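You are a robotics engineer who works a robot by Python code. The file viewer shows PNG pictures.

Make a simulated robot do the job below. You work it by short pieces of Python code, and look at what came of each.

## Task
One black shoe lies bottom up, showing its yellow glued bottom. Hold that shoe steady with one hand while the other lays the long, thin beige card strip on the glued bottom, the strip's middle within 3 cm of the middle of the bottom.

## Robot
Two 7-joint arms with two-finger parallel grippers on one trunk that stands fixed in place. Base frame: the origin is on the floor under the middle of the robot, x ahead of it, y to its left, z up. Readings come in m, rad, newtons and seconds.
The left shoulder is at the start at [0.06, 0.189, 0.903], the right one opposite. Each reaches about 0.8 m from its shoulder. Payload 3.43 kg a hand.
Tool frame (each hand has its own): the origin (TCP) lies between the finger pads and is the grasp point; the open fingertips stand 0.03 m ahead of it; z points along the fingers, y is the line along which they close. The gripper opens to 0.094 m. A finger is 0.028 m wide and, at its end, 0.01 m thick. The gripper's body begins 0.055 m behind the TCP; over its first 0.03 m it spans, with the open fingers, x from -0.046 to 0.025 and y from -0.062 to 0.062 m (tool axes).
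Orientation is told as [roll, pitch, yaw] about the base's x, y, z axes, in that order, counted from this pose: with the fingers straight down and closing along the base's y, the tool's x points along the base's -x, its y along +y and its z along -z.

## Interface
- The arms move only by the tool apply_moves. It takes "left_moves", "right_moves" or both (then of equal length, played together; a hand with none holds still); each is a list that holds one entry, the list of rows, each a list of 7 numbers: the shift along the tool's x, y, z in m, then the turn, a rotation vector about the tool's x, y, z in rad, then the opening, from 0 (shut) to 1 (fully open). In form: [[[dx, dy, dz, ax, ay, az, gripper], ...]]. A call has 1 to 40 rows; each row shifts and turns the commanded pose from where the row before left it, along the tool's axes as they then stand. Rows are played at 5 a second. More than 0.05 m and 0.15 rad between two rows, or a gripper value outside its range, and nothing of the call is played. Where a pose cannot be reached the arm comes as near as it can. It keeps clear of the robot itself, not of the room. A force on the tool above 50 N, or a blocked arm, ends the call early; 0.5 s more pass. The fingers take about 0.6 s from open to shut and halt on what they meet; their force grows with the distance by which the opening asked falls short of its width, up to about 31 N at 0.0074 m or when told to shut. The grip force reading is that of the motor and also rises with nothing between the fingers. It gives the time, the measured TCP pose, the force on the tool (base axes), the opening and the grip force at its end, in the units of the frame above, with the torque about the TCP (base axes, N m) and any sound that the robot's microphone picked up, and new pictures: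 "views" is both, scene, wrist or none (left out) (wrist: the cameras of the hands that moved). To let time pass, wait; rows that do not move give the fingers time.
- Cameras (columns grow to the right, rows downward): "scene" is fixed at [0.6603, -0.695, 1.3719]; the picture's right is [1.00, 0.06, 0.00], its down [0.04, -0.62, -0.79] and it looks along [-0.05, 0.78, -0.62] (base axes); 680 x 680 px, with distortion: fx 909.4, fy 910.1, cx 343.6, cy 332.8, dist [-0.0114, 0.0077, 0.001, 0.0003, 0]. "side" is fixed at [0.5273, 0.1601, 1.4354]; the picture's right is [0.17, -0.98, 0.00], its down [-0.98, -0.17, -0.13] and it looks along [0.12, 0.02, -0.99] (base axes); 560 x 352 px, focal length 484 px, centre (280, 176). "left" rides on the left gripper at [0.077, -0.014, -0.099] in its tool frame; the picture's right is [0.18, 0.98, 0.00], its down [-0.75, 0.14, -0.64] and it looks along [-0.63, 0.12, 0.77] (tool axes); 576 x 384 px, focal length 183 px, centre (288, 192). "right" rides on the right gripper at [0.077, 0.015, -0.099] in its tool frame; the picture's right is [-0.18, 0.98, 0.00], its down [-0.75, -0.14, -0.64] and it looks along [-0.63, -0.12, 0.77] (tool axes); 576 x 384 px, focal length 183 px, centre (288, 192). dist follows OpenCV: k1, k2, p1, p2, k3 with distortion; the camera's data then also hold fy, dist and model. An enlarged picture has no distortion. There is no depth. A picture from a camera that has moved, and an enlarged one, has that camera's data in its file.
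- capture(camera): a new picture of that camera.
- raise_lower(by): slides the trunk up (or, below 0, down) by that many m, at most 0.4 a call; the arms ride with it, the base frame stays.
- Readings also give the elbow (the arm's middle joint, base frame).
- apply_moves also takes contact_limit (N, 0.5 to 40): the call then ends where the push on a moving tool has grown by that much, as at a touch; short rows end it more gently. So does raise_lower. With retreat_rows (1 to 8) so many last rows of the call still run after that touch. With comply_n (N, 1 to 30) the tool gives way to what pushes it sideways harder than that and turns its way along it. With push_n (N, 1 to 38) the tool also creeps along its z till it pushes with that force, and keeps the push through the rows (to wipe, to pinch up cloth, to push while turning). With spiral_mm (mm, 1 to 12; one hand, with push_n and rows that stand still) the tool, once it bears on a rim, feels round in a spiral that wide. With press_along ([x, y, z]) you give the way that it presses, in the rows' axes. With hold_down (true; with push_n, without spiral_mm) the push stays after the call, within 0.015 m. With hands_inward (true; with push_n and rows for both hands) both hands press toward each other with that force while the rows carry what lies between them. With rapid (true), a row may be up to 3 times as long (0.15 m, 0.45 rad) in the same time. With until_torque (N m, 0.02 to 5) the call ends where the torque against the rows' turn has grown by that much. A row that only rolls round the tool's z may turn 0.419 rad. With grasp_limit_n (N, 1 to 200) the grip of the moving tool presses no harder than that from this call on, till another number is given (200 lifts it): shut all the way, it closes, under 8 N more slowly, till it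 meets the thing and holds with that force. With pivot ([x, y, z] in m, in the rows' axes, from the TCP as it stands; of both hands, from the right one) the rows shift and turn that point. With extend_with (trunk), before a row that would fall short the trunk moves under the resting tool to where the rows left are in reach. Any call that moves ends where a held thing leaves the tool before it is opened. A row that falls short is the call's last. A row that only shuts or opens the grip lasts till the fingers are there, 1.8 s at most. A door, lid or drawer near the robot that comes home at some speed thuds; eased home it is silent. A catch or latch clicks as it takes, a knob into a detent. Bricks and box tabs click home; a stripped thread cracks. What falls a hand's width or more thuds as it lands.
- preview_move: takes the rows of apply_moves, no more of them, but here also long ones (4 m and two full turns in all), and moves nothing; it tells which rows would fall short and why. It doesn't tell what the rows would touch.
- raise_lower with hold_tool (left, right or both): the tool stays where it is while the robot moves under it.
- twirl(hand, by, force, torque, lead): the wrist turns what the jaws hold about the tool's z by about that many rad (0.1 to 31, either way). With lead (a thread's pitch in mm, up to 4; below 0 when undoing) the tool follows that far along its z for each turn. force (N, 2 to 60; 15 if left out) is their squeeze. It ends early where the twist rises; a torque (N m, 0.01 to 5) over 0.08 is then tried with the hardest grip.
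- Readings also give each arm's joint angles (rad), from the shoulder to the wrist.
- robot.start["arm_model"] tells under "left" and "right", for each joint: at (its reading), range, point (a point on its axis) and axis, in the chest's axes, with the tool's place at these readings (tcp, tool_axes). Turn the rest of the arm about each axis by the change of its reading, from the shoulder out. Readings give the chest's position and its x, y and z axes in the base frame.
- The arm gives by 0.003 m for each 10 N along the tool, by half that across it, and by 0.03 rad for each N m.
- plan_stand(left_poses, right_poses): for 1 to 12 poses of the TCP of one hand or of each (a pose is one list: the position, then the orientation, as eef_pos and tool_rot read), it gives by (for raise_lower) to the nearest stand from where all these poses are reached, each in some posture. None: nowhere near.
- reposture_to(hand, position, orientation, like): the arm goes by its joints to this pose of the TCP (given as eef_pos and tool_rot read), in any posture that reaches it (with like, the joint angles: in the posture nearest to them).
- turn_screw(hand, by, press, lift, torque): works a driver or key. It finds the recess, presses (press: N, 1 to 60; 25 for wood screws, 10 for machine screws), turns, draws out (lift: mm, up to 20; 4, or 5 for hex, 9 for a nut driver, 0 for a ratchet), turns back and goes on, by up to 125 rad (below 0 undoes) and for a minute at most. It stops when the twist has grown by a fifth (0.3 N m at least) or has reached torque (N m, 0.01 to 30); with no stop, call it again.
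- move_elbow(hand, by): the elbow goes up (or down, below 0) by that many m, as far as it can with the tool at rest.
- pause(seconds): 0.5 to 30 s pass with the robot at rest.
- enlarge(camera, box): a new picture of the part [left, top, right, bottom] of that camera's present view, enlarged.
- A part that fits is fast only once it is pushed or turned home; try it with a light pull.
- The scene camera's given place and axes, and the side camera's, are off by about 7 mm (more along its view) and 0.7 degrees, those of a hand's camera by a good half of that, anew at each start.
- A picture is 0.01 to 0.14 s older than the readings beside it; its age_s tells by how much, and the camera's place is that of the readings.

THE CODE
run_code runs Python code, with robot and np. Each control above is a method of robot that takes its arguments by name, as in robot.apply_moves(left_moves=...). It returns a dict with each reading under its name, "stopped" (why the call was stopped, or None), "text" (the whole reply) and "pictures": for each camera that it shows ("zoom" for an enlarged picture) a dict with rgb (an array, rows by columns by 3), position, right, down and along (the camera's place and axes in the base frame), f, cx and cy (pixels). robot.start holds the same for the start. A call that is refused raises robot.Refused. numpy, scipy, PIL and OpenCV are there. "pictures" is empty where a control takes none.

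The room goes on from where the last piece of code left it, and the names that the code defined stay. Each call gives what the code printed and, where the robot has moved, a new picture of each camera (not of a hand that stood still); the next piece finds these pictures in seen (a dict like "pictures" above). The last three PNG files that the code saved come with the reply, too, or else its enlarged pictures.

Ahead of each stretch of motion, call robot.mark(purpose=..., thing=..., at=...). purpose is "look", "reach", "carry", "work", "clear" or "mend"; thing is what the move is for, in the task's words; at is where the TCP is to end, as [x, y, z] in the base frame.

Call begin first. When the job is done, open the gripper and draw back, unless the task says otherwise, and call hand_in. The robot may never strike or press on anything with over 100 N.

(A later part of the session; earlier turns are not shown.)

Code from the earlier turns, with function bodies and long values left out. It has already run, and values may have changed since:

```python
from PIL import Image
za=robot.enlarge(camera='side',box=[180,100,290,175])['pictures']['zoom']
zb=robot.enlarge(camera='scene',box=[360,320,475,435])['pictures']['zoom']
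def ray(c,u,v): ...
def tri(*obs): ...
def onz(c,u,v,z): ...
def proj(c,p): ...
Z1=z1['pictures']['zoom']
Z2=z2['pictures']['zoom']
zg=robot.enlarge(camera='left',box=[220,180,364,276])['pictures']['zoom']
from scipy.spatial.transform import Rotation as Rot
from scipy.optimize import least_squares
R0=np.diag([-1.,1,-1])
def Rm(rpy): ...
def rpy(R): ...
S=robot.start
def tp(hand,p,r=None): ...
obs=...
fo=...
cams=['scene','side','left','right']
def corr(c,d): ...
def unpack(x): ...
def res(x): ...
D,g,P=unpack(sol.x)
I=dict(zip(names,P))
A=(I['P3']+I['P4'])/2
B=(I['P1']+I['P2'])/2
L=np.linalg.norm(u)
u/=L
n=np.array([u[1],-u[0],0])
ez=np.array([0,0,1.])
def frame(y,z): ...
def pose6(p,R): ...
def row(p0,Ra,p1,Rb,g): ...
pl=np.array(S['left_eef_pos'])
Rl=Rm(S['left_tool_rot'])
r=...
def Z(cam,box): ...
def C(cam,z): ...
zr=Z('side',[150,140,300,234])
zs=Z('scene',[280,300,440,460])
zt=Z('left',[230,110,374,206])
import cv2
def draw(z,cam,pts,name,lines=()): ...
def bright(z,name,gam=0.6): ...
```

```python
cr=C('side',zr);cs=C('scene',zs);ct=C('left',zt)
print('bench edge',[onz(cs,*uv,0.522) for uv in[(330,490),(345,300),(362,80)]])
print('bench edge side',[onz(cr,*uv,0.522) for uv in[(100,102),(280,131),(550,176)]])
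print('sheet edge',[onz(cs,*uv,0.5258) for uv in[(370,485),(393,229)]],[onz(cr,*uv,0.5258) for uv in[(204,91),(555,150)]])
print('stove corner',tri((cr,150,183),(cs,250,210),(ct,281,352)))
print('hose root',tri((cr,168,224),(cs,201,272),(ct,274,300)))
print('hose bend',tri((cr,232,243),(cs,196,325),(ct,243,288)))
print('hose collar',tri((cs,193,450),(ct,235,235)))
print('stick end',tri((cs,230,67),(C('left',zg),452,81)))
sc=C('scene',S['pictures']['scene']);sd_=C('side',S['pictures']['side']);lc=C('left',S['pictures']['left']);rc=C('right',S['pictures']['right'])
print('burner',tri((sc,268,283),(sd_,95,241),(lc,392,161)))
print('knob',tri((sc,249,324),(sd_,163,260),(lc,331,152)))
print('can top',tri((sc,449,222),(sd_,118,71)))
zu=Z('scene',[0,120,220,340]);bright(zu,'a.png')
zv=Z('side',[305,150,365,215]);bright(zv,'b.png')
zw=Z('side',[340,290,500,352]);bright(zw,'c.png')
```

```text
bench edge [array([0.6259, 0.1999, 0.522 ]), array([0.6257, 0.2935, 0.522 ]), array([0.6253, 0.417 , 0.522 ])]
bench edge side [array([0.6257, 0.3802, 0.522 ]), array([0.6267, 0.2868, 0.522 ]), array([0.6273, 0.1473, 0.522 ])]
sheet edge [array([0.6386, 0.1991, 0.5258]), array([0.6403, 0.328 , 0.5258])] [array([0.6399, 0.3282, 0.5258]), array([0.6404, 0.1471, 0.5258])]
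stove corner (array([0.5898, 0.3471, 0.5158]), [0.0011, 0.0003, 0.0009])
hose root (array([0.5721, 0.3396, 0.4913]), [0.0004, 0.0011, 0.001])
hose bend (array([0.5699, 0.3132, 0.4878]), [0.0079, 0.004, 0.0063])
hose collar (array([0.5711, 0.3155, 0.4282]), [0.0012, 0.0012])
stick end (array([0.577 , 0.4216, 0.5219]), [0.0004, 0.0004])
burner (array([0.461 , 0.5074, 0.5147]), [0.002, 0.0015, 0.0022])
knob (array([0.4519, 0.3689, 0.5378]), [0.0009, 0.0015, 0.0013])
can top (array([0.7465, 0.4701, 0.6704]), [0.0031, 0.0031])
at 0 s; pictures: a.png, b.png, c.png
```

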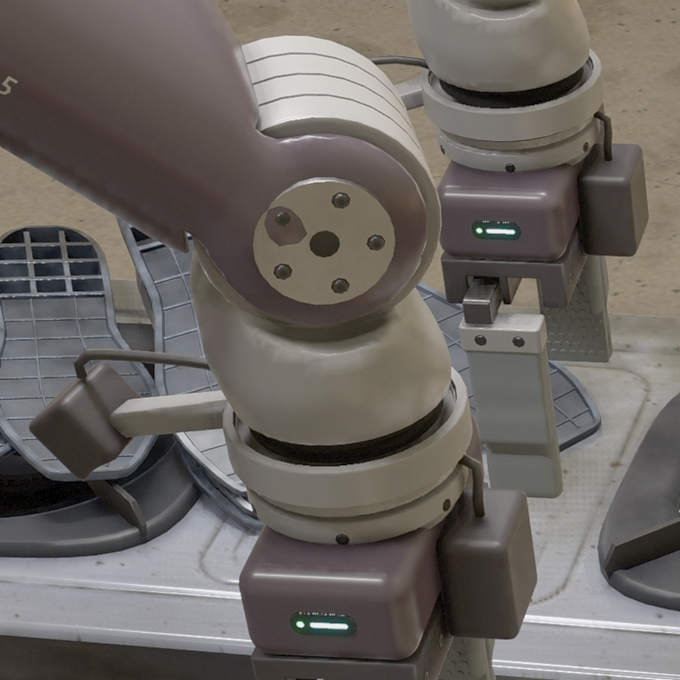

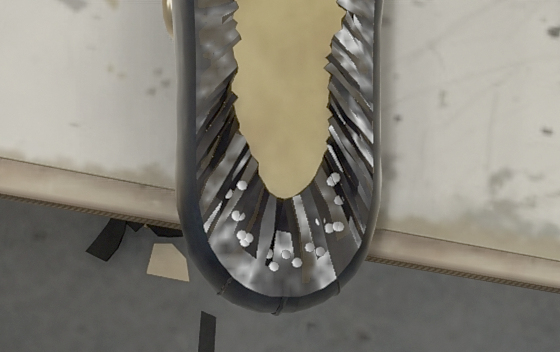

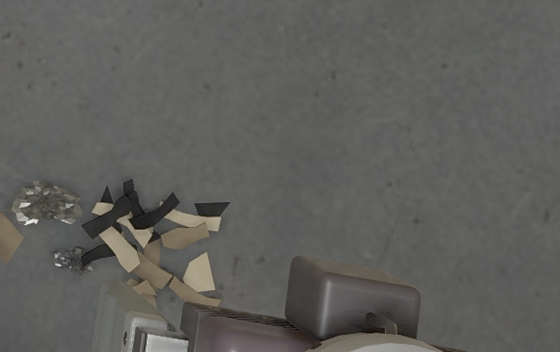

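```python
from scipy.spatial.transform import Slerp
cv_=C('side',zv)
for uv in[(177,100),(177,200),(195,265),(282,313),(362,265),(381,200),(381,100)]:
    print('heel outline',uv,onz(cv_,*uv,0.588))
def HF(beta,alpha,roll=0):
    b,a=np.radians([beta,alpha]);f=np.array([np.cos(b),np.sin(b),0])
    R=frame([-np.sin(b),np.cos(b),0],np.sin(a)*f-np.cos(a)*ez)
    return Rot.from_rotvec(np.radians(roll)*f).as_matrix()@R
def tcp_from_corner(c,R,w): return np.array(c)-R@np.array([0.014,-w/2,0.03])
def rows_from(p0,Ra,seq):
    out=[];p=np.array(p0,float);R=Ra
    for q,Rq,g in seq:
        out.append(row(p,R,q,Rq,float(np.clip(g,0,1))));p=np.array(q,float);R=Rq
    return out
def ease(t): return t*t*(3-2*t)
def bez(P,t):
    P=[np.array(p,float) for p in P]
    while len(P)>1:P=[(1-t)*a+t*b for a,b in zip(P,P[1:])]
    return P[0]
def slerp(Ra,Rb,t): return Ra@Rot.from_rotvec(t*Rot.from_matrix(Ra.T@Rb).as_rotvec()).as_matrix()
def path(P,Ra,Rb,g0,g1,N,rot_end=0.9):
    return [(bez(P,ease(i/N)),slerp(Ra,Rb,ease(min(1,i/N/rot_end))),g0+(g1-g0)*ease(i/N)) for i in range(1,N+1)]
def chk(rows):
    a=np.array(rows);return len(a),np.linalg.norm(a[:,:3],axis=1).max(),np.linalg.norm(a[:,3:6],axis=1).max()
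def state(r,h): return np.array(r[h+'_eef_pos']),Rm(r[h+'_tool_rot'])
W=0.062
Rr=HF(38,26,1.5)
print('y axis',Rr[:,1])
c0=np.array([0.695,0.2205,0.5258])
hover=tcp_from_corner(c0+[0,0,0.016],Rr,W)
seqA=path([pl,pl+[0.12,-0.015,-0.02],hover+[-0.03,0,0.07],hover],Rl,Rr,1,W/0.094,16)
rowsA=rows_from(pl,Rl,seqA);print(chk(rowsA),hover)
ext=[(tcp_from_corner(c0,Rr,W),Rr,.66),(tcp_from_corner([0.65,0.227,0.5258],Rr,W),Rr,.66),(tcp_from_corner([0.608,0.25,0.519],Rr,.03),Rr,.3),
     (tcp_from_corner([0.608,0.25,0.64],Rr,.03),Rr,.3),(tcp_from_corner([0.652,0.073,0.64],HF(7,26),.03),HF(7,26),.3),(tcp_from_corner([0.652,0.073,0.603],HF(7,26),.03),HF(7,26),.3)]
print(robot.preview_move(left_moves=[rows_from(pl,Rl,seqA+ext)])['text'])
```

```text
heel outline (177, 100) [0.6582 0.1212 0.588 ]
heel outline (177, 200) [0.6259 0.116  0.588 ]
heel outline (195, 265) [0.606  0.1068 0.588 ]
heel outline (282, 313) [0.5954 0.0766 0.588 ]
heel outline (362, 265) [0.6152 0.0536 0.588 ]
heel outline (381, 200) [0.6371 0.0507 0.588 ]
heel outline (381, 100) [0.6695 0.0557 0.588 ]
y axis [-0.6155  0.7877  0.0262]
(16, np.float64(0.03558755397645921), np.float64(0.08260457239063697)) [0.676  0.2439 0.5757]
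every row is in reach
at 0 s; pictures: scene, side
```

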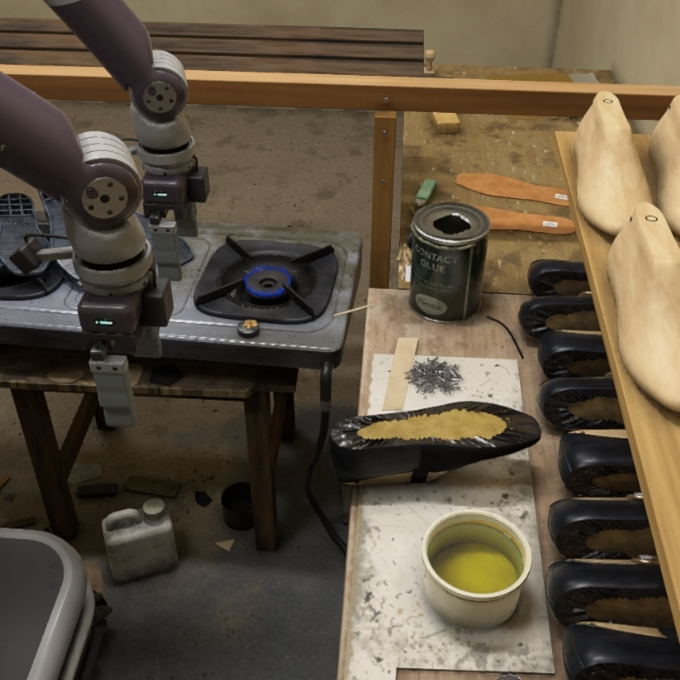

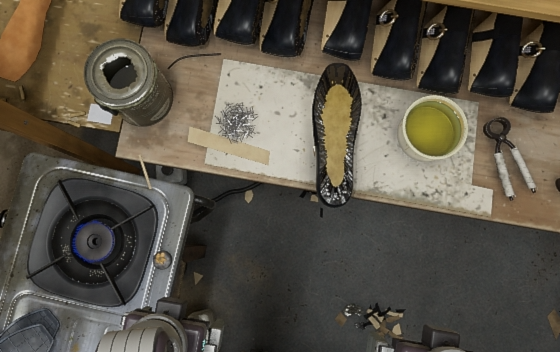

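```python
robot.mark(purpose='reach',thing='beige card strip',at=[float(v) for v in tcp_from_corner(c0,Rr,W)])
r=robot.apply_moves(left_moves=[rowsA],views='none')
print(r['text'])
p,R=state(r,'left');print(p-hover,Rot.from_matrix(Rr.T@R).as_rotvec())
zA=Z('left',[170,70,410,230]);print({a:b for a,b in zA.items() if a!='rgb'})
zB=Z('scene',[350,330,465,445])
```

```text
t: 4.4
left_eef_pos: [0.6757, 0.2426, 0.5772]
left_tool_rot: [0.027, -0.449, 0.652]
left_wrist_force: [0.4, 0.3, 1.1]
left_ft_torque: [0.0, -0.01, 0.01]
left_opening: 0.0623
left_finger_force: 0.0
left_joint angles: [-0.009, 1.325, 0.284, 0.62, -0.515, 0.627, 1.045]
left_elbow: [0.3716, 0.1857, 0.9021]
right_eef_pos: [0.4117, -0.0347, 0.7917]
right_tool_rot: [-0.002, 0.002, -0.001]
right_wrist_force: [0.1, -0.1, 0.3]
right_ft_torque: [-0.01, 0.01, 0.02]
right_opening: 0.0938
right_finger_force: 0.1
right_joint angles: [-0.417, 0.253, 0.403, 1.681, -0.002, 0.803, 0.417]
right_elbow: [0.2079, -0.122, 1.159]
left joints allow a turn about the tool's z of: [4.014, -2.094]
trunk travel left (down, up): [-0.475, 0.515]
chest position: [0.002, 0.0, 0.9024]
chest axes: [[1.0, 0.0, -0.0022], [0.0, 1.0, -0.0004], [0.0022, 0.0004, 1.0]]
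[-0.0003 -0.0013  0.0015] [ 0.0015  0.0047 -0.0013]
{'position': array([0.5967, 0.1591, 0.6335]), 'right': array([-0.7366,  0.674 , -0.056 ]), 'down': array([0.2411, 0.3391, 0.9093]), 'along': array([ 0.6318,  0.6564, -0.4123]), 'f': 439.4, 'cx': 283.2, 'cy': 292.8, 'age_s': 0.089}
at 4 s; pictures: scene, left, side, 136_zoom.png, 137_zoom.png
```

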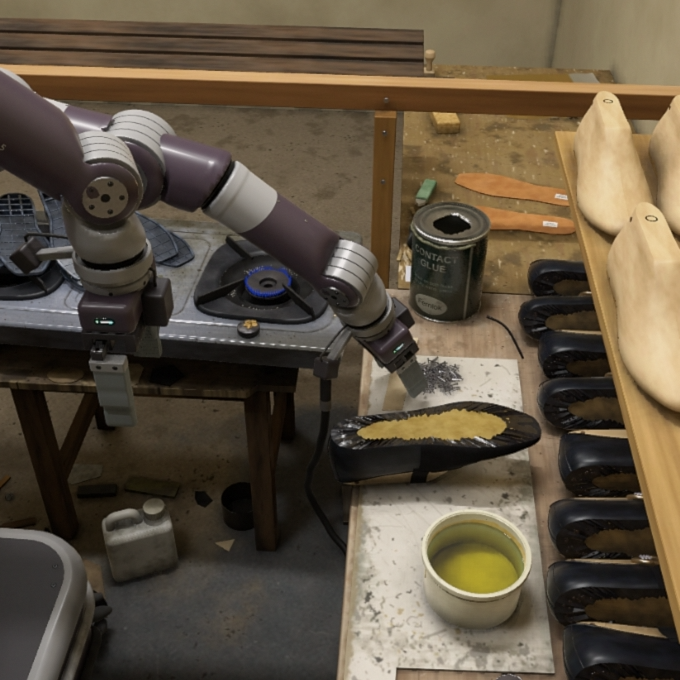

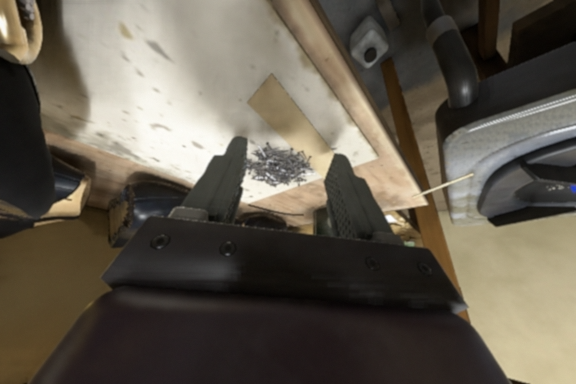

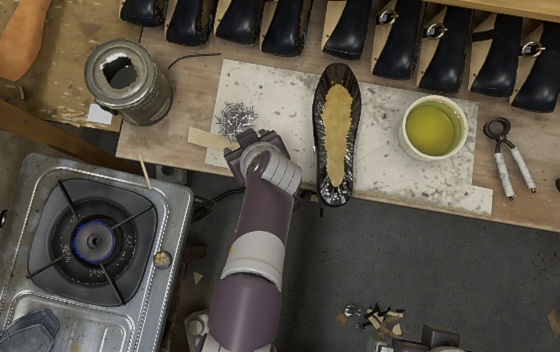

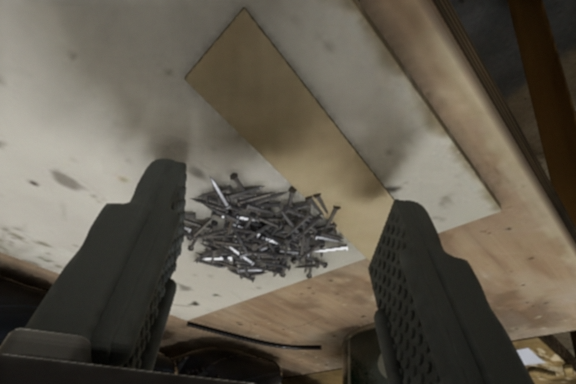

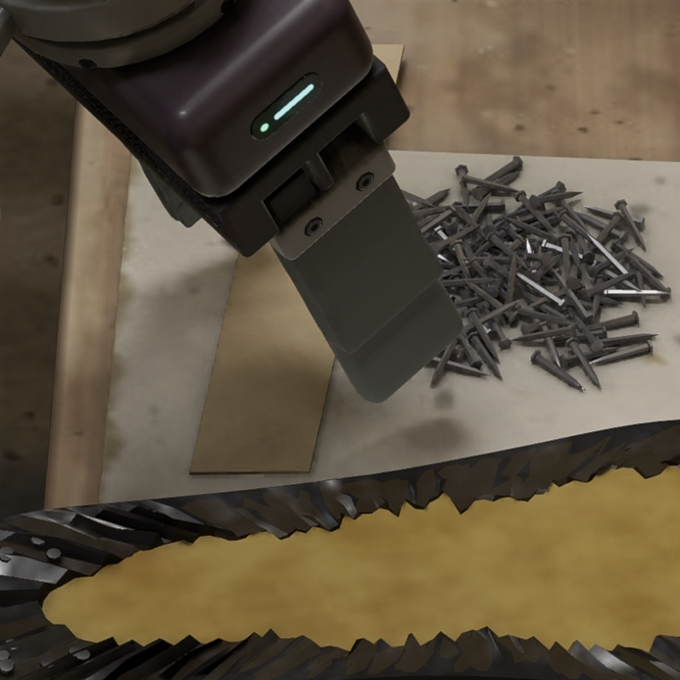

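```python
Dt={}
for h in('left','right'):
    Rs=Rm(S[h+'_tool_rot']);Dt[h]=np.r_[Rs.T@D[h][:3],Rs.T@D[h][3:]]
def CH(h,z,r):
    R=Rm(r[h+'_tool_rot']);return corr(z,np.r_[R@Dt[h][:3],R@Dt[h][3:]])
cA=CH('left',zA,r)
for k,uv in(('P3',(245,8)),('P4',(186,77)),('P5',(500,210))):
    print(k,proj(cA,I[k]),uv,onz(cA,*uv,I[k][2])-I[k])
w=r['left_opening']
for sy,uv in((-1,(185,163)),(1,(394,200))):
    q=tp('left',[0.014,sy*(w/2+0.002),0.0285],r);print(q,proj(cA,q),uv)
print(tri((cA,186,77),(C('scene',zB),310,471)),tri((cA,245,8),(C('scene',zB),190,472)))
```

```text
P3 [253.037   34.9229] (245, 8) [-0.0034 -0.006   0.    ]
P4 [195.2143  97.6493] (186, 77) [-0.0038 -0.0061  0.    ]
P5 [497.1252 219.2621] (500, 210) [-0.0031 -0.0058  0.    ]
[0.6955 0.217  0.5447] [185.5538 169.0644] (185, 163)
[0.6546 0.2692 0.5463] [393.9396 205.0389] (394, 200)
(array([0.6847, 0.2064, 0.5276]), [0.0027, 0.0027]) (array([0.6569, 0.2033, 0.5287]), [0.0026, 0.0026])
at 4 s; pictures: none, as the robot has not moved
```

```python
def finger_lines(h,r,w=None):
    w=r[h+'_opening'] if w is None else w
    Ls=[]
    for sy in(-1,1):
        c=[tp(h,[sx*0.014,sy*(w/2+t),0.03],r) for sx,t in((1,0),(1,.01),(-1,.01),(-1,0))]
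        c2=[tp(h,[sx*0.014,sy*(w/2+t),0.0],r) for sx,t in((1,0),(1,.01),(-1,.01),(-1,0))]
        Ls+=[(c[i],c[(i+1)%4]) for i in range(4)]+list(zip(c,c2))
    return Ls
def ov(z,c,lines,name,gam=0.6,pts=()):
    im=np.ascontiguousarray((255*(z['rgb']/255.)**gam).astype(np.uint8))
    for a,b in lines:
        qa=proj(c,a);qb=proj(c,b);cv2.line(im,tuple(int(round(v)) for v in qa),tuple(int(round(v)) for v in qb),(0,255,0),1,cv2.LINE_AA)
    for p in pts:
        q=proj(c,p);cv2.circle(im,(int(round(q[0])),int(round(q[1]))),2,(255,0,0),-1)
    Image.fromarray(im).save(name)
strip=[I[k] for k in('P1','P2','P4','P3')];SL=[(strip[i],strip[(i+1)%4]) for i in range(4)]
ov(zB,C('scene',zB),finger_lines('left',r)+SL,'a.png')
zC=Z('left',[205,60,355,180])
ov(zC,CH('left',zC,r),finger_lines('left',r)+SL,'b.png')
zD=Z('side',[190,100,310,200]);ov(zD,C('side',zD),finger_lines('left',r)+SL,'c.png')
rA=r
```

```text
at 4 s; pictures: a.png, b.png, c.png
```

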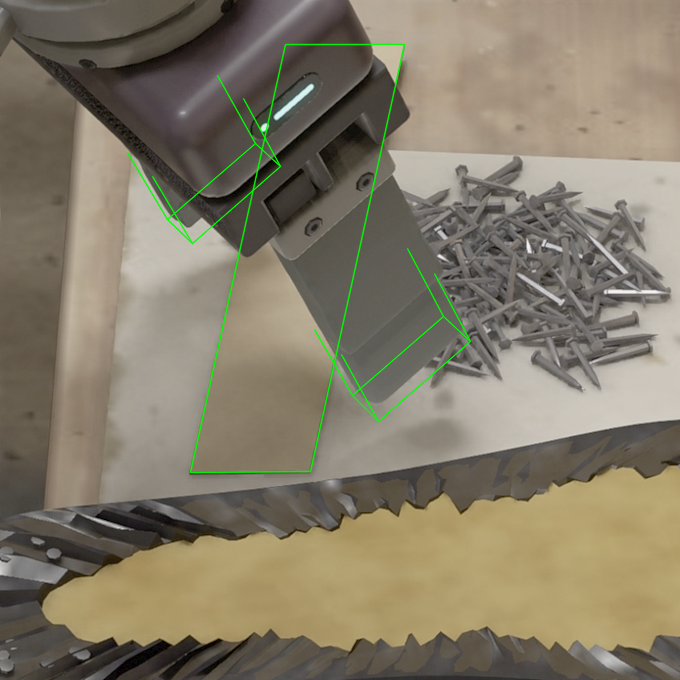

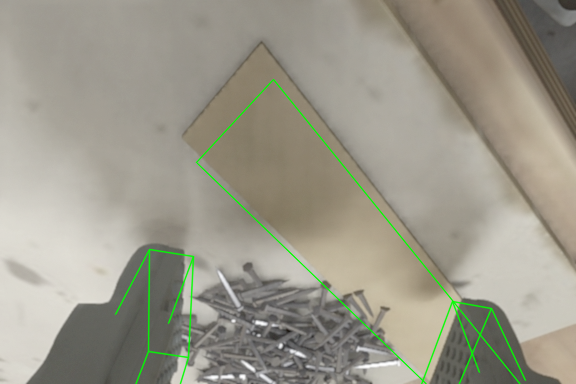

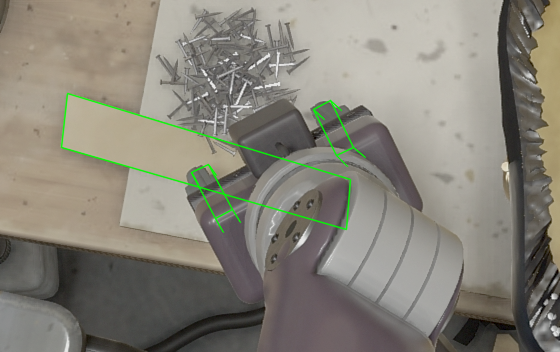

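```python
obs['P3']+=[('leftA',zC,262,42)];obs['P4']+=[('leftA',zC,182,135)];obs['P5']+=[('leftA',zA,500,210)]
obs['wire']+=[('leftA',zA,321,346)];obs['P6']+=[('leftA',zA,169,315)] if False else []
obs['wireb']=[('side',Z1,158,9),('scene',Z2,589,192),('leftA',zA,188,324)]
names=list(obs)
P0=np.array([I[n] if n in I else tri(*[(c,u_,v) for _,c,u_,v in obs[n]])[0] for n in names])
RA=Rm(rA['left_tool_rot']);Rs=Rm(S['left_tool_rot'])
def unpack(x):
    D={c:x[6*i:6*i+6] for i,c in enumerate(cams)}
    e=x[27:33]
    D['leftA']=np.r_[RA@Rs.T@D['left'][:3]+e[:3],RA@Rs.T@D['left'][3:]+e[3:]]
    return D,x[24:27],e,x[33:].reshape(-1,3)
def res(x):
    D,g,e,P=unpack(x);r=[]
    for n_,p in zip(names,P):
        for cn,c,u_,v in obs[n_]:
            r+=list((proj(corr(c,D[cn]),p)-[u_,v])/1.5)
    for h,sx,sy,cn,c,u_,v in fo:
        p=tp(h,[sx*g[0],sy*g[1],g[2]])
        r+=list((proj(corr(c,D[cn]),p)-[u_,v])/(8 if cn==h else 10))
    for cn in cams:
        s=1 if cn in('scene','side') else .55
        r+=list(D[cn][:3]/(0.005*s))+list(D[cn][3:]/(0.008*s))
    r+=list((g-[0.014,0.047,0.03])/[0.001,0.002,0.002])
    r+=list(e[:3]/0.001)+list(e[3:]/0.003)
    I={n_:p for n_,p in zip(names,P)}
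    for n_ in('P6','P7','spot'): r.append((I[n_][2]-I['P5'][2])/0.0004)
    for n_ in('P1','P2','P3','P4'): r.append((I[n_][2]-I['P5'][2]-0.0012)/0.0006)
    return np.array(r)
x0=np.r_[np.zeros(24),0.014,0.047,0.03,np.zeros(6),P0.ravel()]
sol=least_squares(res,x0,x_scale=0.01)
D2,g2,e2,P=unpack(sol.x);I2=dict(zip(names,P))
print(sol.cost,len(sol.fun),g2,e2)
for c in cams:print(c,D2[c])
for n_ in names:print(n_,I2[n_],I2[n_]-I.get(n_,I2[n_]))
print(np.round(sol.fun,1))
```

```text
17.34951345879938 142 [0.0137 0.0481 0.0287] [ 0.0005  0.0018  0.0005  0.0008 -0.0007  0.0017]
scene [ 0.001  -0.0068 -0.002   0.0012 -0.006   0.0078]
side [ 0.0006 -0.0009 -0.0037  0.0028  0.0004 -0.0046]
left [ 0.0043  0.0025 -0.0053 -0.0045  0.0026 -0.0053]
right [ 0.0023 -0.0059 -0.001  -0.0039  0.0024 -0.004 ]
P1 [0.6764 0.3656 0.5258] [-0.0006 -0.0025 -0.0013]
P2 [0.7064 0.3681 0.5258] [-0.0007 -0.0025 -0.0014]
P3 [0.6578 0.206  0.5257] [-0.0009 -0.0019 -0.0014]
P4 [0.6853 0.2084 0.5257] [-0.0009 -0.0022 -0.0014]
P5 [0.6397 0.3264 0.5245] [-0.0006 -0.0022 -0.0013]
P6 [0.8502 0.3288 0.5245] [-0.0009 -0.003  -0.0013]
P7 [ 0.6851 -0.1775  0.5245] [-0.0015 -0.0016 -0.0012]
spot [ 0.6669 -0.1696  0.5246] [-0.0015 -0.0016 -0.0012]
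wire [0.8126 0.4318 0.5226] [-0.0005 -0.0022 -0.0023]
stick [0.6364 0.4511 0.5222] [-0.0006 -0.0034 -0.0009]
gh [0.6297 0.0827 0.6018] [-0.0009 -0.0017 -0.001 ]
gt [0.8092 0.1075 0.6035] [-0.0009 -0.0021 -0.0015]
wireb [0.859  0.3352 0.5233] [0. 0. 0.]
[ 0.  -0.2 -0.1  0.2  0.  -0.   0.1  0.2 -0.2 -0.3 -0.2 -0.3 -0.6 -0.3
 -0.3  0.2 -0.1  0.1 -0.6 -0.6 -0.1  0.4  0.7  0.1 -0.   0.2 -0.1 -0.1
  0.3  0.4  0.2  0.2  0.1 -0.   0.   0.6  0.4  0.3  0.2 -0.7  0.1 -0.
 -0.  -0.1  0.1 -0.3 -0.2 -0.  -0.3  0.4  0.2  0.2 -0.3  0.6  0.3 -0.2
 -0.4 -0.2  0.   0.3  0.3 -0.   0.2 -0.1 -0.3 -0.2  0.  -0.4 -0.2  0.
 -0.   0.2  0.1 -0.   0.2 -0.3 -0.2 -0.3 -0.1 -0.5  0.2 -0.1 -0.   0.3
  0.4 -0.5  0.2 -0.4  0.3 -0.2 -0.4 -0.1 -0.2  0.3 -0.3  0.3  0.5  0.1
  0.2  0.2  0.1 -0.4  0.2 -1.4 -0.4  0.2 -0.8  1.   0.1 -0.2 -0.7  0.3
  0.1 -0.6  1.6  0.9 -1.9 -1.   0.6 -1.2  0.8 -2.1 -0.4 -0.9  0.5 -0.9
 -0.3  0.6 -0.7  0.5  1.8  0.5  0.3 -0.2  0.6 -0.  -0.1  0.3  0.   0.1
 -0.1 -0.1]
at 4 s; pictures: none, as the robot has not moved
```

```python
D.update(D2);I.update(I2)
for h in('left','right'):
    Rs=Rm(S[h+'_tool_rot']);Dt[h]=np.r_[Rs.T@D[h][:3],Rs.T@D[h][3:]]
p,R=state(r,'left')
steps=np.array([3,4,4,3,2,1.2,1,1,1,1,1,1,1,1])*1e-3
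seq=[(p-ez*d,R,W/0.094) for d in np.cumsum(steps)]
r=robot.apply_moves(left_moves=[rows_from(p,R,seq)],contact_limit=2.0,views='none')
print(r['text'])
def corner(r,h='left',sy=-1): return tp(h,[0.014,sy*r[h+'_opening']/2,0.03],r)
print(corner(r),corner(r,sy=1))
zE=Z('left',[205,70,355,190]);zF=Z('scene',[350,330,465,445])
```

```text
t: 7.1
left_eef_pos: [0.6762, 0.243, 0.5579]
left_tool_rot: [0.024, -0.451, 0.653]
left_wrist_force: [-0.5, -0.2, 1.1]
left_ft_torque: [-0.01, -0.02, -0.01]
left_opening: 0.0623
left_finger_force: 0.0
left_joint angles: [-0.007, 1.4, 0.257, 0.571, -0.511, 0.627, 1.04]
left_elbow: [0.3713, 0.1865, 0.8826]
right_eef_pos: [0.4117, -0.0348, 0.7917]
right_tool_rot: [-0.002, 0.002, -0.001]
right_wrist_force: [1.2, -0.4, -0.4]
right_ft_torque: [-0.01, 0.01, 0.0]
right_opening: 0.0938
right_finger_force: 0.0
right_joint angles: [-0.417, 0.255, 0.403, 1.681, -0.002, 0.805, 0.417]
right_elbow: [0.2079, -0.122, 1.159]
left joints allow a turn about the tool's z of: [4.014, -2.094]
trunk travel left (down, up): [-0.475, 0.515]
chest position: [0.0019, -0.0001, 0.9024]
chest axes: [[1.0, 0.0, -0.0021], [0.0, 1.0, -0.0004], [0.0021, 0.0004, 1.0]]
stopped in row 11 (left hand): the force on the tool changed by as much as was asked; the commanded pose now lies on the row's line, as far along as the tool got
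[0.6953 0.2193 0.5241] [0.657  0.2684 0.5255]
at 7 s; pictures: scene, left, side, 142_zoom.png, 143_zoom.png
```

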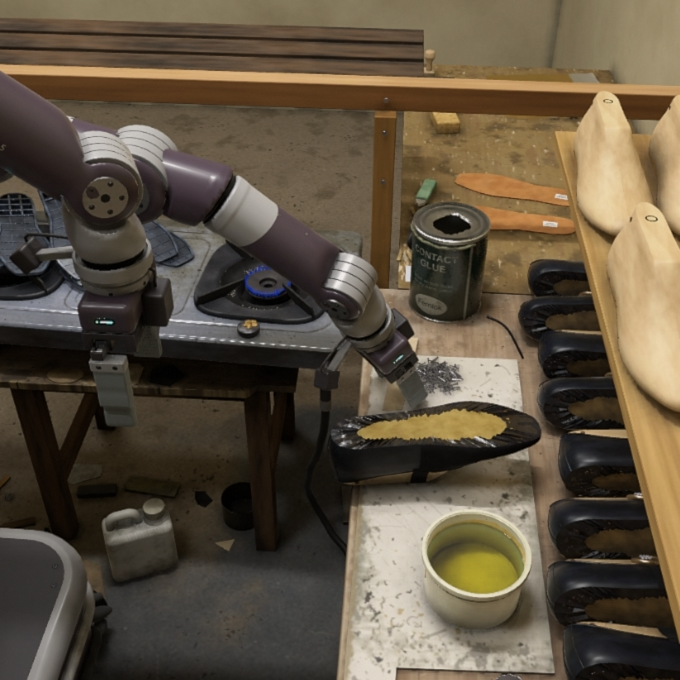

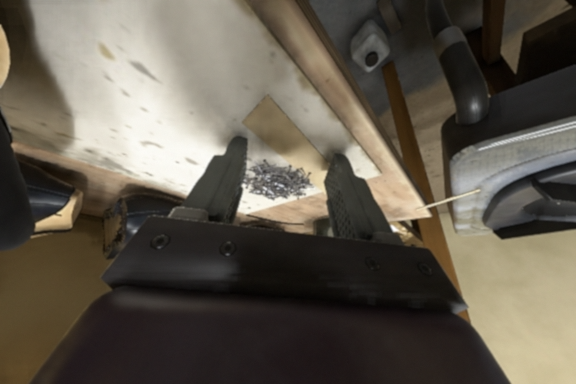

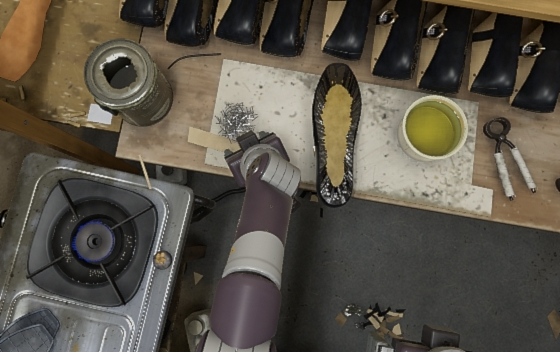

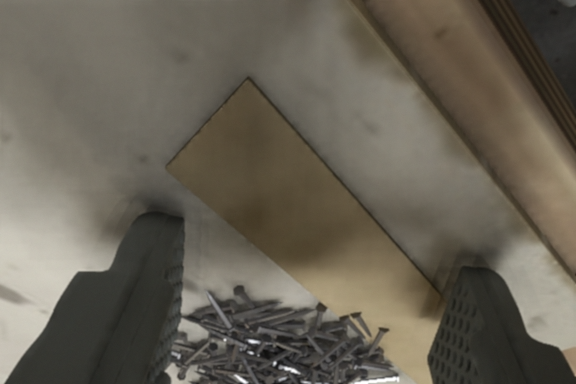

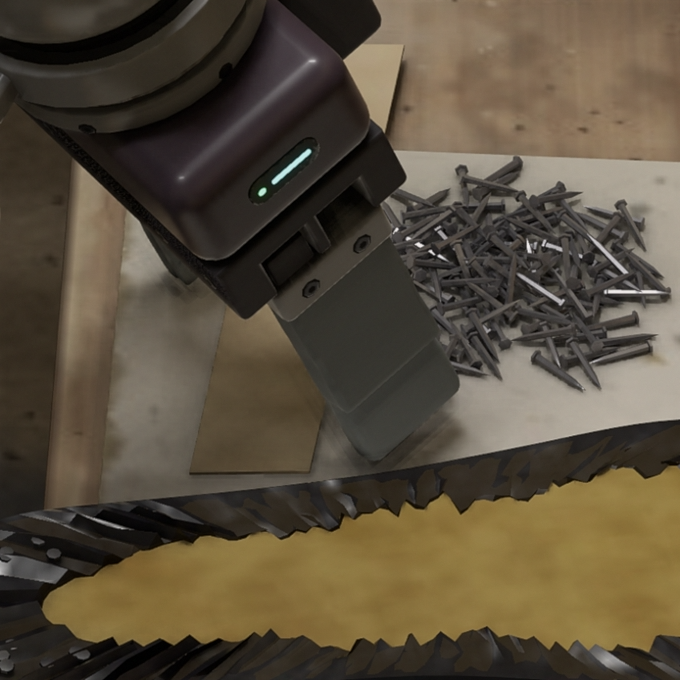

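```python
p,R=state(r,'left');cs0=corner(r)
piv=np.array([0.686,0.325,0])
th0=np.arctan2(cs0[0]-piv[0],piv[1]-cs0[1]);rad0=np.hypot(cs0[0]-piv[0],piv[1]-cs0[1])
def arc(th,rad): return np.array([piv[0]+rad*np.sin(th),piv[1]-rad*np.cos(th),cs0[2]])
th1=np.radians(-23);N=14
ts=np.cumsum([0.5,0.8]+[1]*(N-4)+[0.8,0.5]);ts/=ts[-1]
seq=[(p+arc(th0+(th1-th0)*t,rad0+0.0015*t)-cs0,R,W/0.094) for t in ts]
rows=rows_from(p,R,seq);print(chk(rows),arc(th1,rad0+0.0015))
robot.mark(purpose='work',thing='beige card strip: slide its end over the bench edge to grip it',at=[float(v) for v in tcp_from_corner([0.608,0.249,0.519],R,0.04)])
r=robot.apply_moves(left_moves=[rows],push_n=2.0,press_along=[float(v) for v in R.T@-ez],views='none')
print(r['text']);print(corner(r),corner(r,sy=1))
zE=Z('left',[205,70,385,215]);zF=Z('scene',[325,325,450,450])
```

```text
(14, np.float64(0.004171609571654593), np.float64(0.0)) [0.644  0.226  0.5241]
t: 10.2
left_eef_pos: [0.625, 0.2499, 0.5582]
left_tool_rot: [0.023, -0.453, 0.654]
left_wrist_force: [1.5, -0.4, 1.3]
left_ft_torque: [-0.09, -0.08, 0.0]
left_opening: 0.0625
left_finger_force: 0.8
left_joint angles: [0.005, 1.082, 0.578, 0.785, -0.724, 0.44, 1.278]
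left_elbow: [0.3522, 0.1923, 0.9305]
right_eef_pos: [0.4116, -0.0348, 0.7917]
right_tool_rot: [-0.002, 0.002, -0.001]
right_wrist_force: [0.0, 0.0, -0.4]
right_ft_torque: [0.0, 0.0, -0.01]
right_opening: 0.0938
right_finger_force: 0.1
right_joint angles: [-0.415, 0.255, 0.403, 1.681, 0.0, 0.805, 0.417]
right_elbow: [0.2079, -0.122, 1.159]
left joints allow a turn about the tool's z of: [4.363, -1.92]
trunk travel left (down, up): [-0.475, 0.515]
chest position: [0.0017, -0.0001, 0.9024]
chest axes: [[1.0, 0.0, -0.0018], [0.0, 1.0, -0.0003], [0.0018, 0.0003, 1.0]]
[0.6443 0.2262 0.5245] [0.6058 0.2754 0.5258]
at 10 s; pictures: scene, left, side, 146_zoom.png, 147_zoom.png
```

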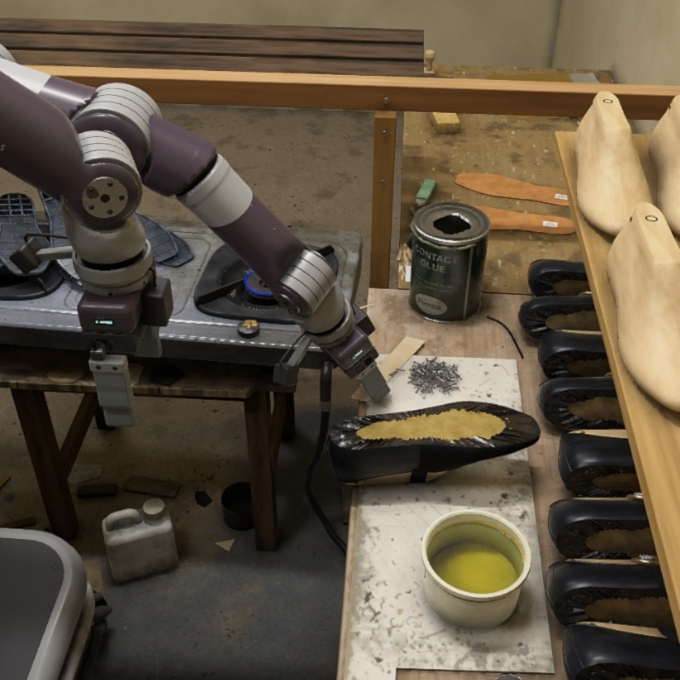

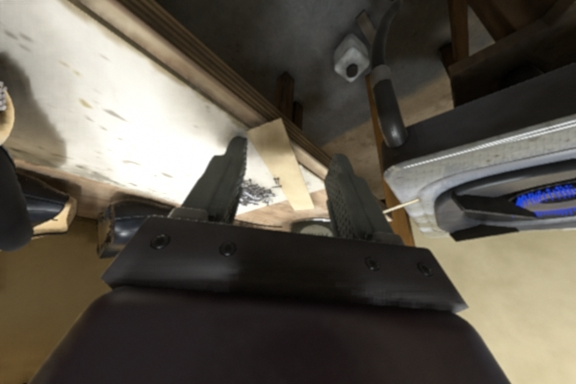

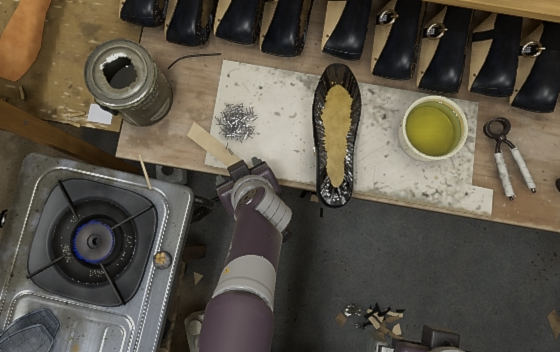

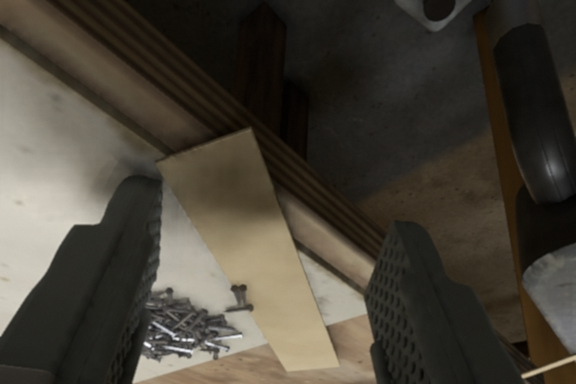

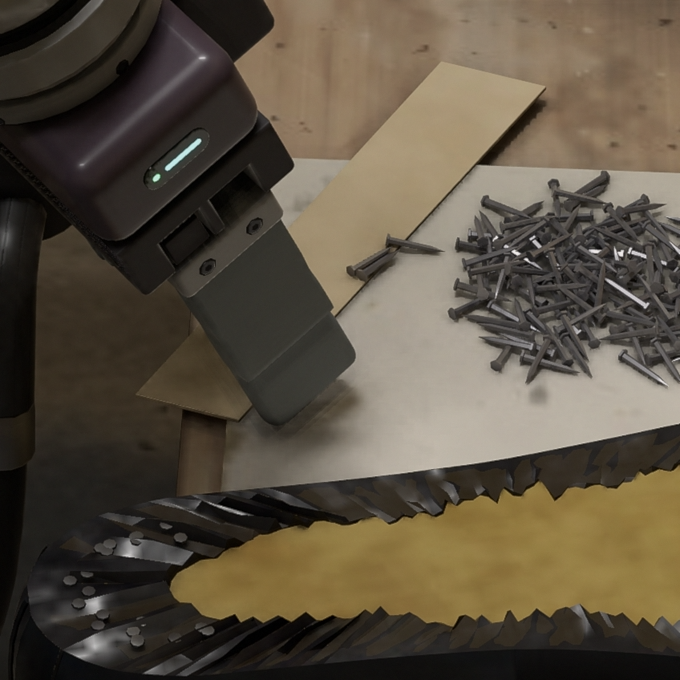

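```python
rB=r
zG=Z('side',[180,100,290,175]);zH=Z('left',[240,150,336,214]);zI=Z('scene',[340,320,455,435])
bright(zG,'a.png',0.8);bright(zH,'b.png',0.8);bright(zI,'c.png',0.8)
```

```text
at 11 s; pictures: a.png, b.png, c.png
```

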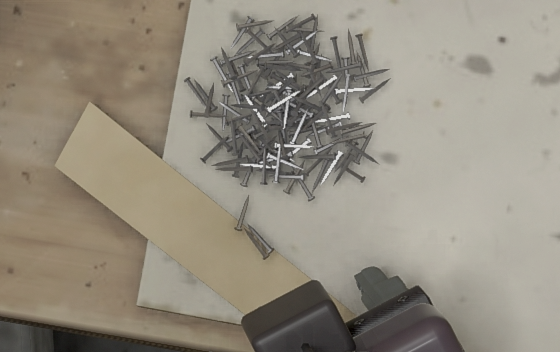

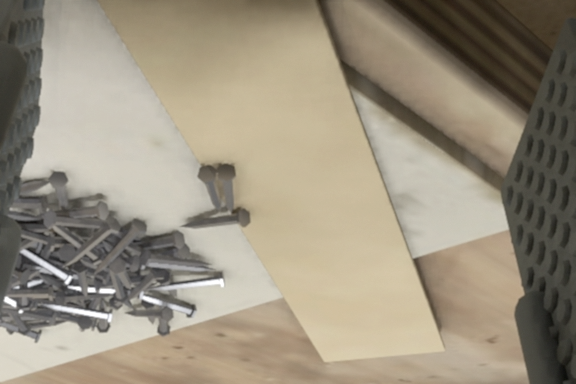

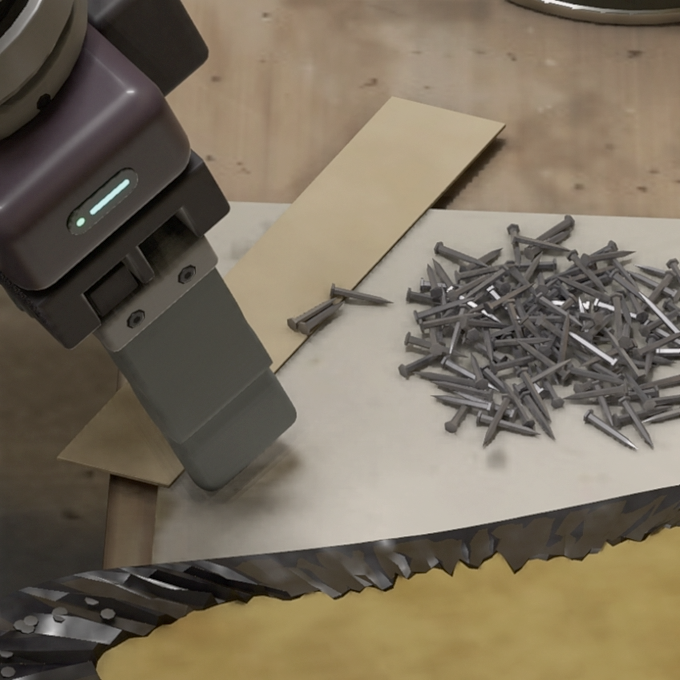

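```python
cG=C('side',zG);cI=C('scene',zI);cE=CH('left',zE,rB);cHh=CH('left',zH,rB)
zt_=0.5257
Q={'P1':[onz(cG,55,164,zt_),onz(cI,393,97,zt_),onz(cHh,444,350,zt_)],
   'P2':[onz(cG,90,101.5,zt_),onz(cI,505,124,zt_),onz(cHh,324,362,zt_)],
   'P3':[onz(cI,57,459,zt_),onz(cE,252,128,zt_)],
   'P4':[onz(cI,169,485,zt_),onz(cE,157,163,zt_)]}
for k in Q:print(k,Q[k])
q={k:v[0] if k in('P3','P4') else v[1] for k,v in Q.items()}
A1=(q['P3']+q['P4'])/2;B1=(q['P1']+q['P2'])/2;u1=(B1-A1)/np.linalg.norm(B1-A1);n1=np.array([u1[1],-u1[0],0])
print(A1,B1,np.degrees(np.arctan2(u1[1],u1[0])),np.linalg.norm(B1-A1))
cc=corner(rB);print('corner s,n',(cc-A1)@u1,(cc-A1)@n1, 'with e',(cc+e2[:3]-A1)@u1,(cc+e2[:3]-A1)@n1)
ca=C('side',za)
for nm,(h0,t0,h1,t1) in {'A':((262,205),(250,176),(238,229),(248,195)),'B':((291,203),(261,187),(266,256),(245,228)),'C':((294,199),(263,182),(271,252),(248,224))}.items():
    H0,T0,H1,T1=onz(ca,*h0,.528),onz(ca,*t0,.527),onz(cG,*h1,.528),onz(cG,*t1,.527)
    ang=lambda a,b:np.degrees(np.arctan2(*(b-a)[[1,0]]))
    print(nm,H0,T0,round(ang(H0,T0)),'->',H1,T1,round(ang(H1,T1)),'s,n head',round((H1-A1)@u1,4),round((H1-A1)@n1,4),'tip',round((T1-A1)@u1,4),round((T1-A1)@n1,4))
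def crop(z,box,k=4,gam=0.7):
    im=Image.fromarray((255*(z['rgb']/255.)**gam).astype(np.uint8)).crop(box);return im.resize((im.width*k,im.height*k),Image.BICUBIC)
def hcat(ims,name):
    W_=sum(i.width for i in ims);H_=max(i.height for i in ims);o=Image.new('RGB',(W_,H_));x=0
    for i in ims:o.paste(i,(x,0));x+=i.width
    o.save(name)
hcat([crop(za,(190,140,330,280)),crop(zG,(190,140,330,280))],'a.png')
hcat([crop(zb,(230,260,370,400)),crop(zI,(270,240,410,380))],'b.png')
```

```text
P1 [array([0.6891, 0.3695, 0.5257]), array([0.6886, 0.3693, 0.5257]), array([0.688 , 0.3671, 0.5257])]
P2 [array([0.717 , 0.3604, 0.5257]), array([0.7169, 0.3605, 0.5257]), array([0.7169, 0.3586, 0.5257])]
P3 [array([0.6122, 0.2273, 0.5257]), array([0.6122, 0.2256, 0.5257])]
P4 [array([0.6387, 0.2203, 0.5257]), array([0.6389, 0.2184, 0.5257])]
[0.6255 0.2238 0.5257] [0.7028 0.3649 0.5257] 61.286199118872965 0.16088860686428832
corner s,n 0.011129444115241421 0.015347939344912465 with e 0.012957138596539956 0.014954908579786772
A [0.6862 0.283  0.528 ] [0.6973 0.2902 0.527 ] 33 -> [0.6748 0.2908 0.528 ] [0.6894 0.2895 0.527 ] -5 s,n head 0.0825 0.0111 tip 0.0884 0.0245
B [0.6889 0.2716 0.528 ] [0.6936 0.2849 0.527 ] 71 -> [0.6658 0.2777 0.528 ] [0.6759 0.2882 0.527 ] 47 s,n head 0.0666 0.0095 tip 0.0808 0.0132
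C [0.6908 0.2707 0.528 ] [0.6957 0.2845 0.527 ] 70 -> [0.6678 0.276  0.528 ] [0.6777 0.2874 0.527 ] 49 s,n head 0.0661 0.0121 tip 0.0808 0.0153
at 11 s; pictures: a.png, b.png
```

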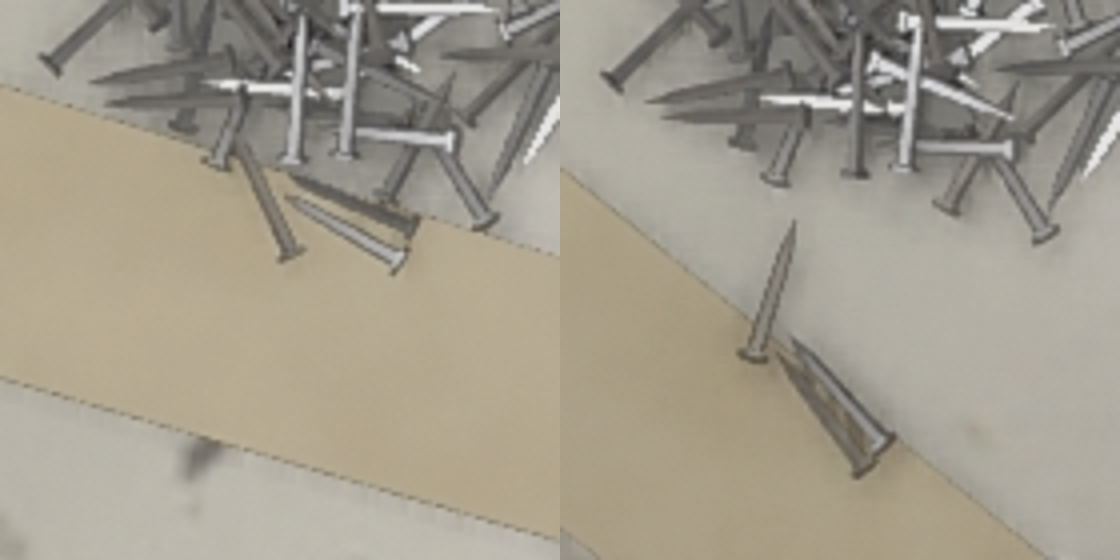

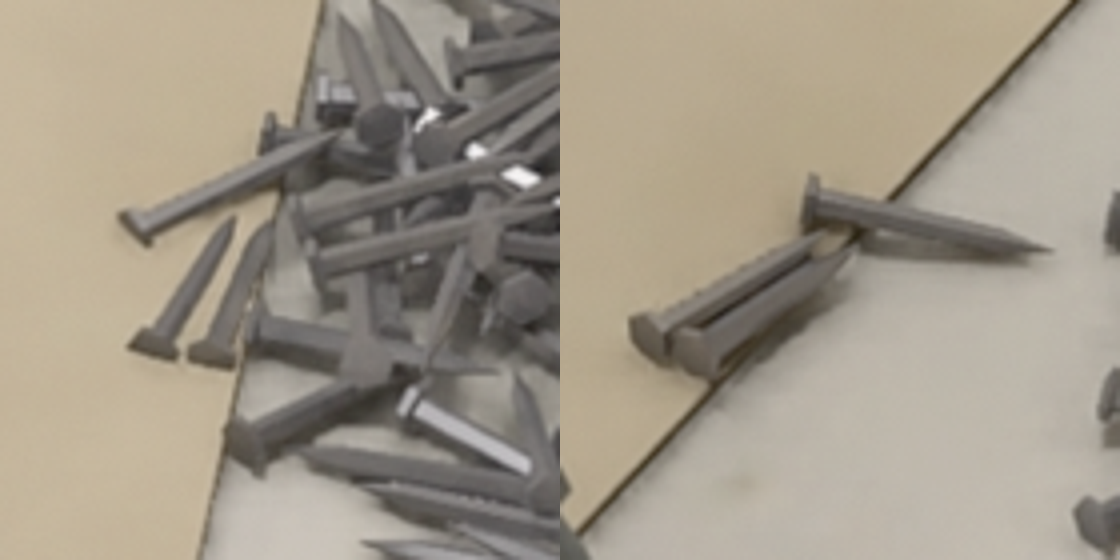

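```python
p,R=state(r,'left')
def maxroll(cn,beta,alpha,w=0.027):
    Rg=HF(beta,alpha);seq=[(tcp_from_corner(cn,Rg,w),Rg,.3)]
    rs=list(range(10,52,3))
    for rho in rs:
        Rq=HF(beta,alpha,rho);seq.append((tcp_from_corner(np.array(cn)+[0,0,0.002],Rq,w),Rq,.3))
    t=robot.preview_move(left_moves=[rows_from(p,R,seq)])['text']
    import re
    m=re.search(r'row[s]? (\d+)',t)
    return (rs[int(m.group(1))-2] if m and 'every' not in t else 99),t[:170]
for cn,beta in(([0.608,0.243,0.519],42),([0.606,0.252,0.519],37),([0.62,0.24,0.526],45),([0.63,0.25,0.526],38)):
    for alpha in(26,33,40):
        print(cn,beta,alpha,maxroll(cn,beta,alpha))
```

```text
[0.608, 0.243, 0.519] 42 26 (28, 'left hand would fall short: row 8, 9, 10, 11, 12, 13, 14, 15 (row 8: joint 6 at its end (1 is at the shoulder); short by 0.002 m and 0.052 rad; no clear posture reaches t')
[0.608, 0.243, 0.519] 42 33 (34, 'left hand would fall short: row 10, 11, 12, 13, 14, 15 (row 10: joint 6 at its end (1 is at the shoulder); short by 0.004 m and 0.105 rad; the last pose is in reach with ')
[0.608, 0.243, 0.519] 42 40 (34, 'left hand would fall short: row 10, 11, 12, 13, 14, 15 (row 10: joint 6 at its end (1 is at the shoulder); short by 0.003 m and 0.07 rad; the last pose is in reach with t')
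[0.606, 0.252, 0.519] 37 26 (34, 'left hand would fall short: row 10, 11, 12, 13, 14, 15 (row 10: joint 6 at its end (1 is at the shoulder); short by 0.004 m and 0.087 rad; the last pose is in reach with ')
[0.606, 0.252, 0.519] 37 33 (37, 'left hand would fall short: row 11, 12, 13, 14, 15 (row 11: joint 6 at its end (1 is at the shoulder); short by 0.003 m and 0.087 rad; the last pose is in reach with the ')
[0.606, 0.252, 0.519] 37 40 (40, 'left hand would fall short: row 12, 13, 14, 15 (row 12: joint 6 at its end (1 is at the shoulder); short by 0.004 m and 0.087 rad; another posture of the arm reaches the ')
[0.62, 0.24, 0.526] 45 26 (25, 'left hand would fall short: row 7, 8, 9, 10, 11, 12, 13, 14, 15 (row 7: joint 6 at its end (1 is at the shoulder); short by 0.003 m and 0.07 rad; no clear posture reaches')
[0.62, 0.24, 0.526] 45 33 (28, 'left hand would fall short: row 8, 9, 10, 11, 12, 13, 14, 15 (row 8: joint 6 at its end (1 is at the shoulder); short by 0.003 m and 0.07 rad; no clear posture reaches th')
[0.62, 0.24, 0.526] 45 40 (31, 'left hand would fall short: row 9, 10, 11, 12, 13, 14, 15 (row 9: joint 6 at its end (1 is at the shoulder); short by 0.003 m and 0.087 rad; the last pose is in reach wit')
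[0.63, 0.25, 0.526] 38 26 (28, 'left hand would fall short: row 8, 9, 10, 11, 12, 13, 14, 15 (row 8: joint 6 at its end (1 is at the shoulder); short by 0.003 m and 0.07 rad; no clear posture reaches th')
[0.63, 0.25, 0.526] 38 33 (34, 'left hand would fall short: row 10, 11, 12, 13, 14, 15 (row 10: joint 6 at its end (1 is at the shoulder); short by 0.004 m and 0.087 rad; the last pose is in reach with ')
[0.63, 0.25, 0.526] 38 40 (37, 'left hand would fall short: row 11, 12, 13, 14, 15 (row 11: joint 6 at its end (1 is at the shoulder); short by 0.004 m and 0.087 rad; the last pose is in reach with the ')
at 11 s; pictures: scene, side
```

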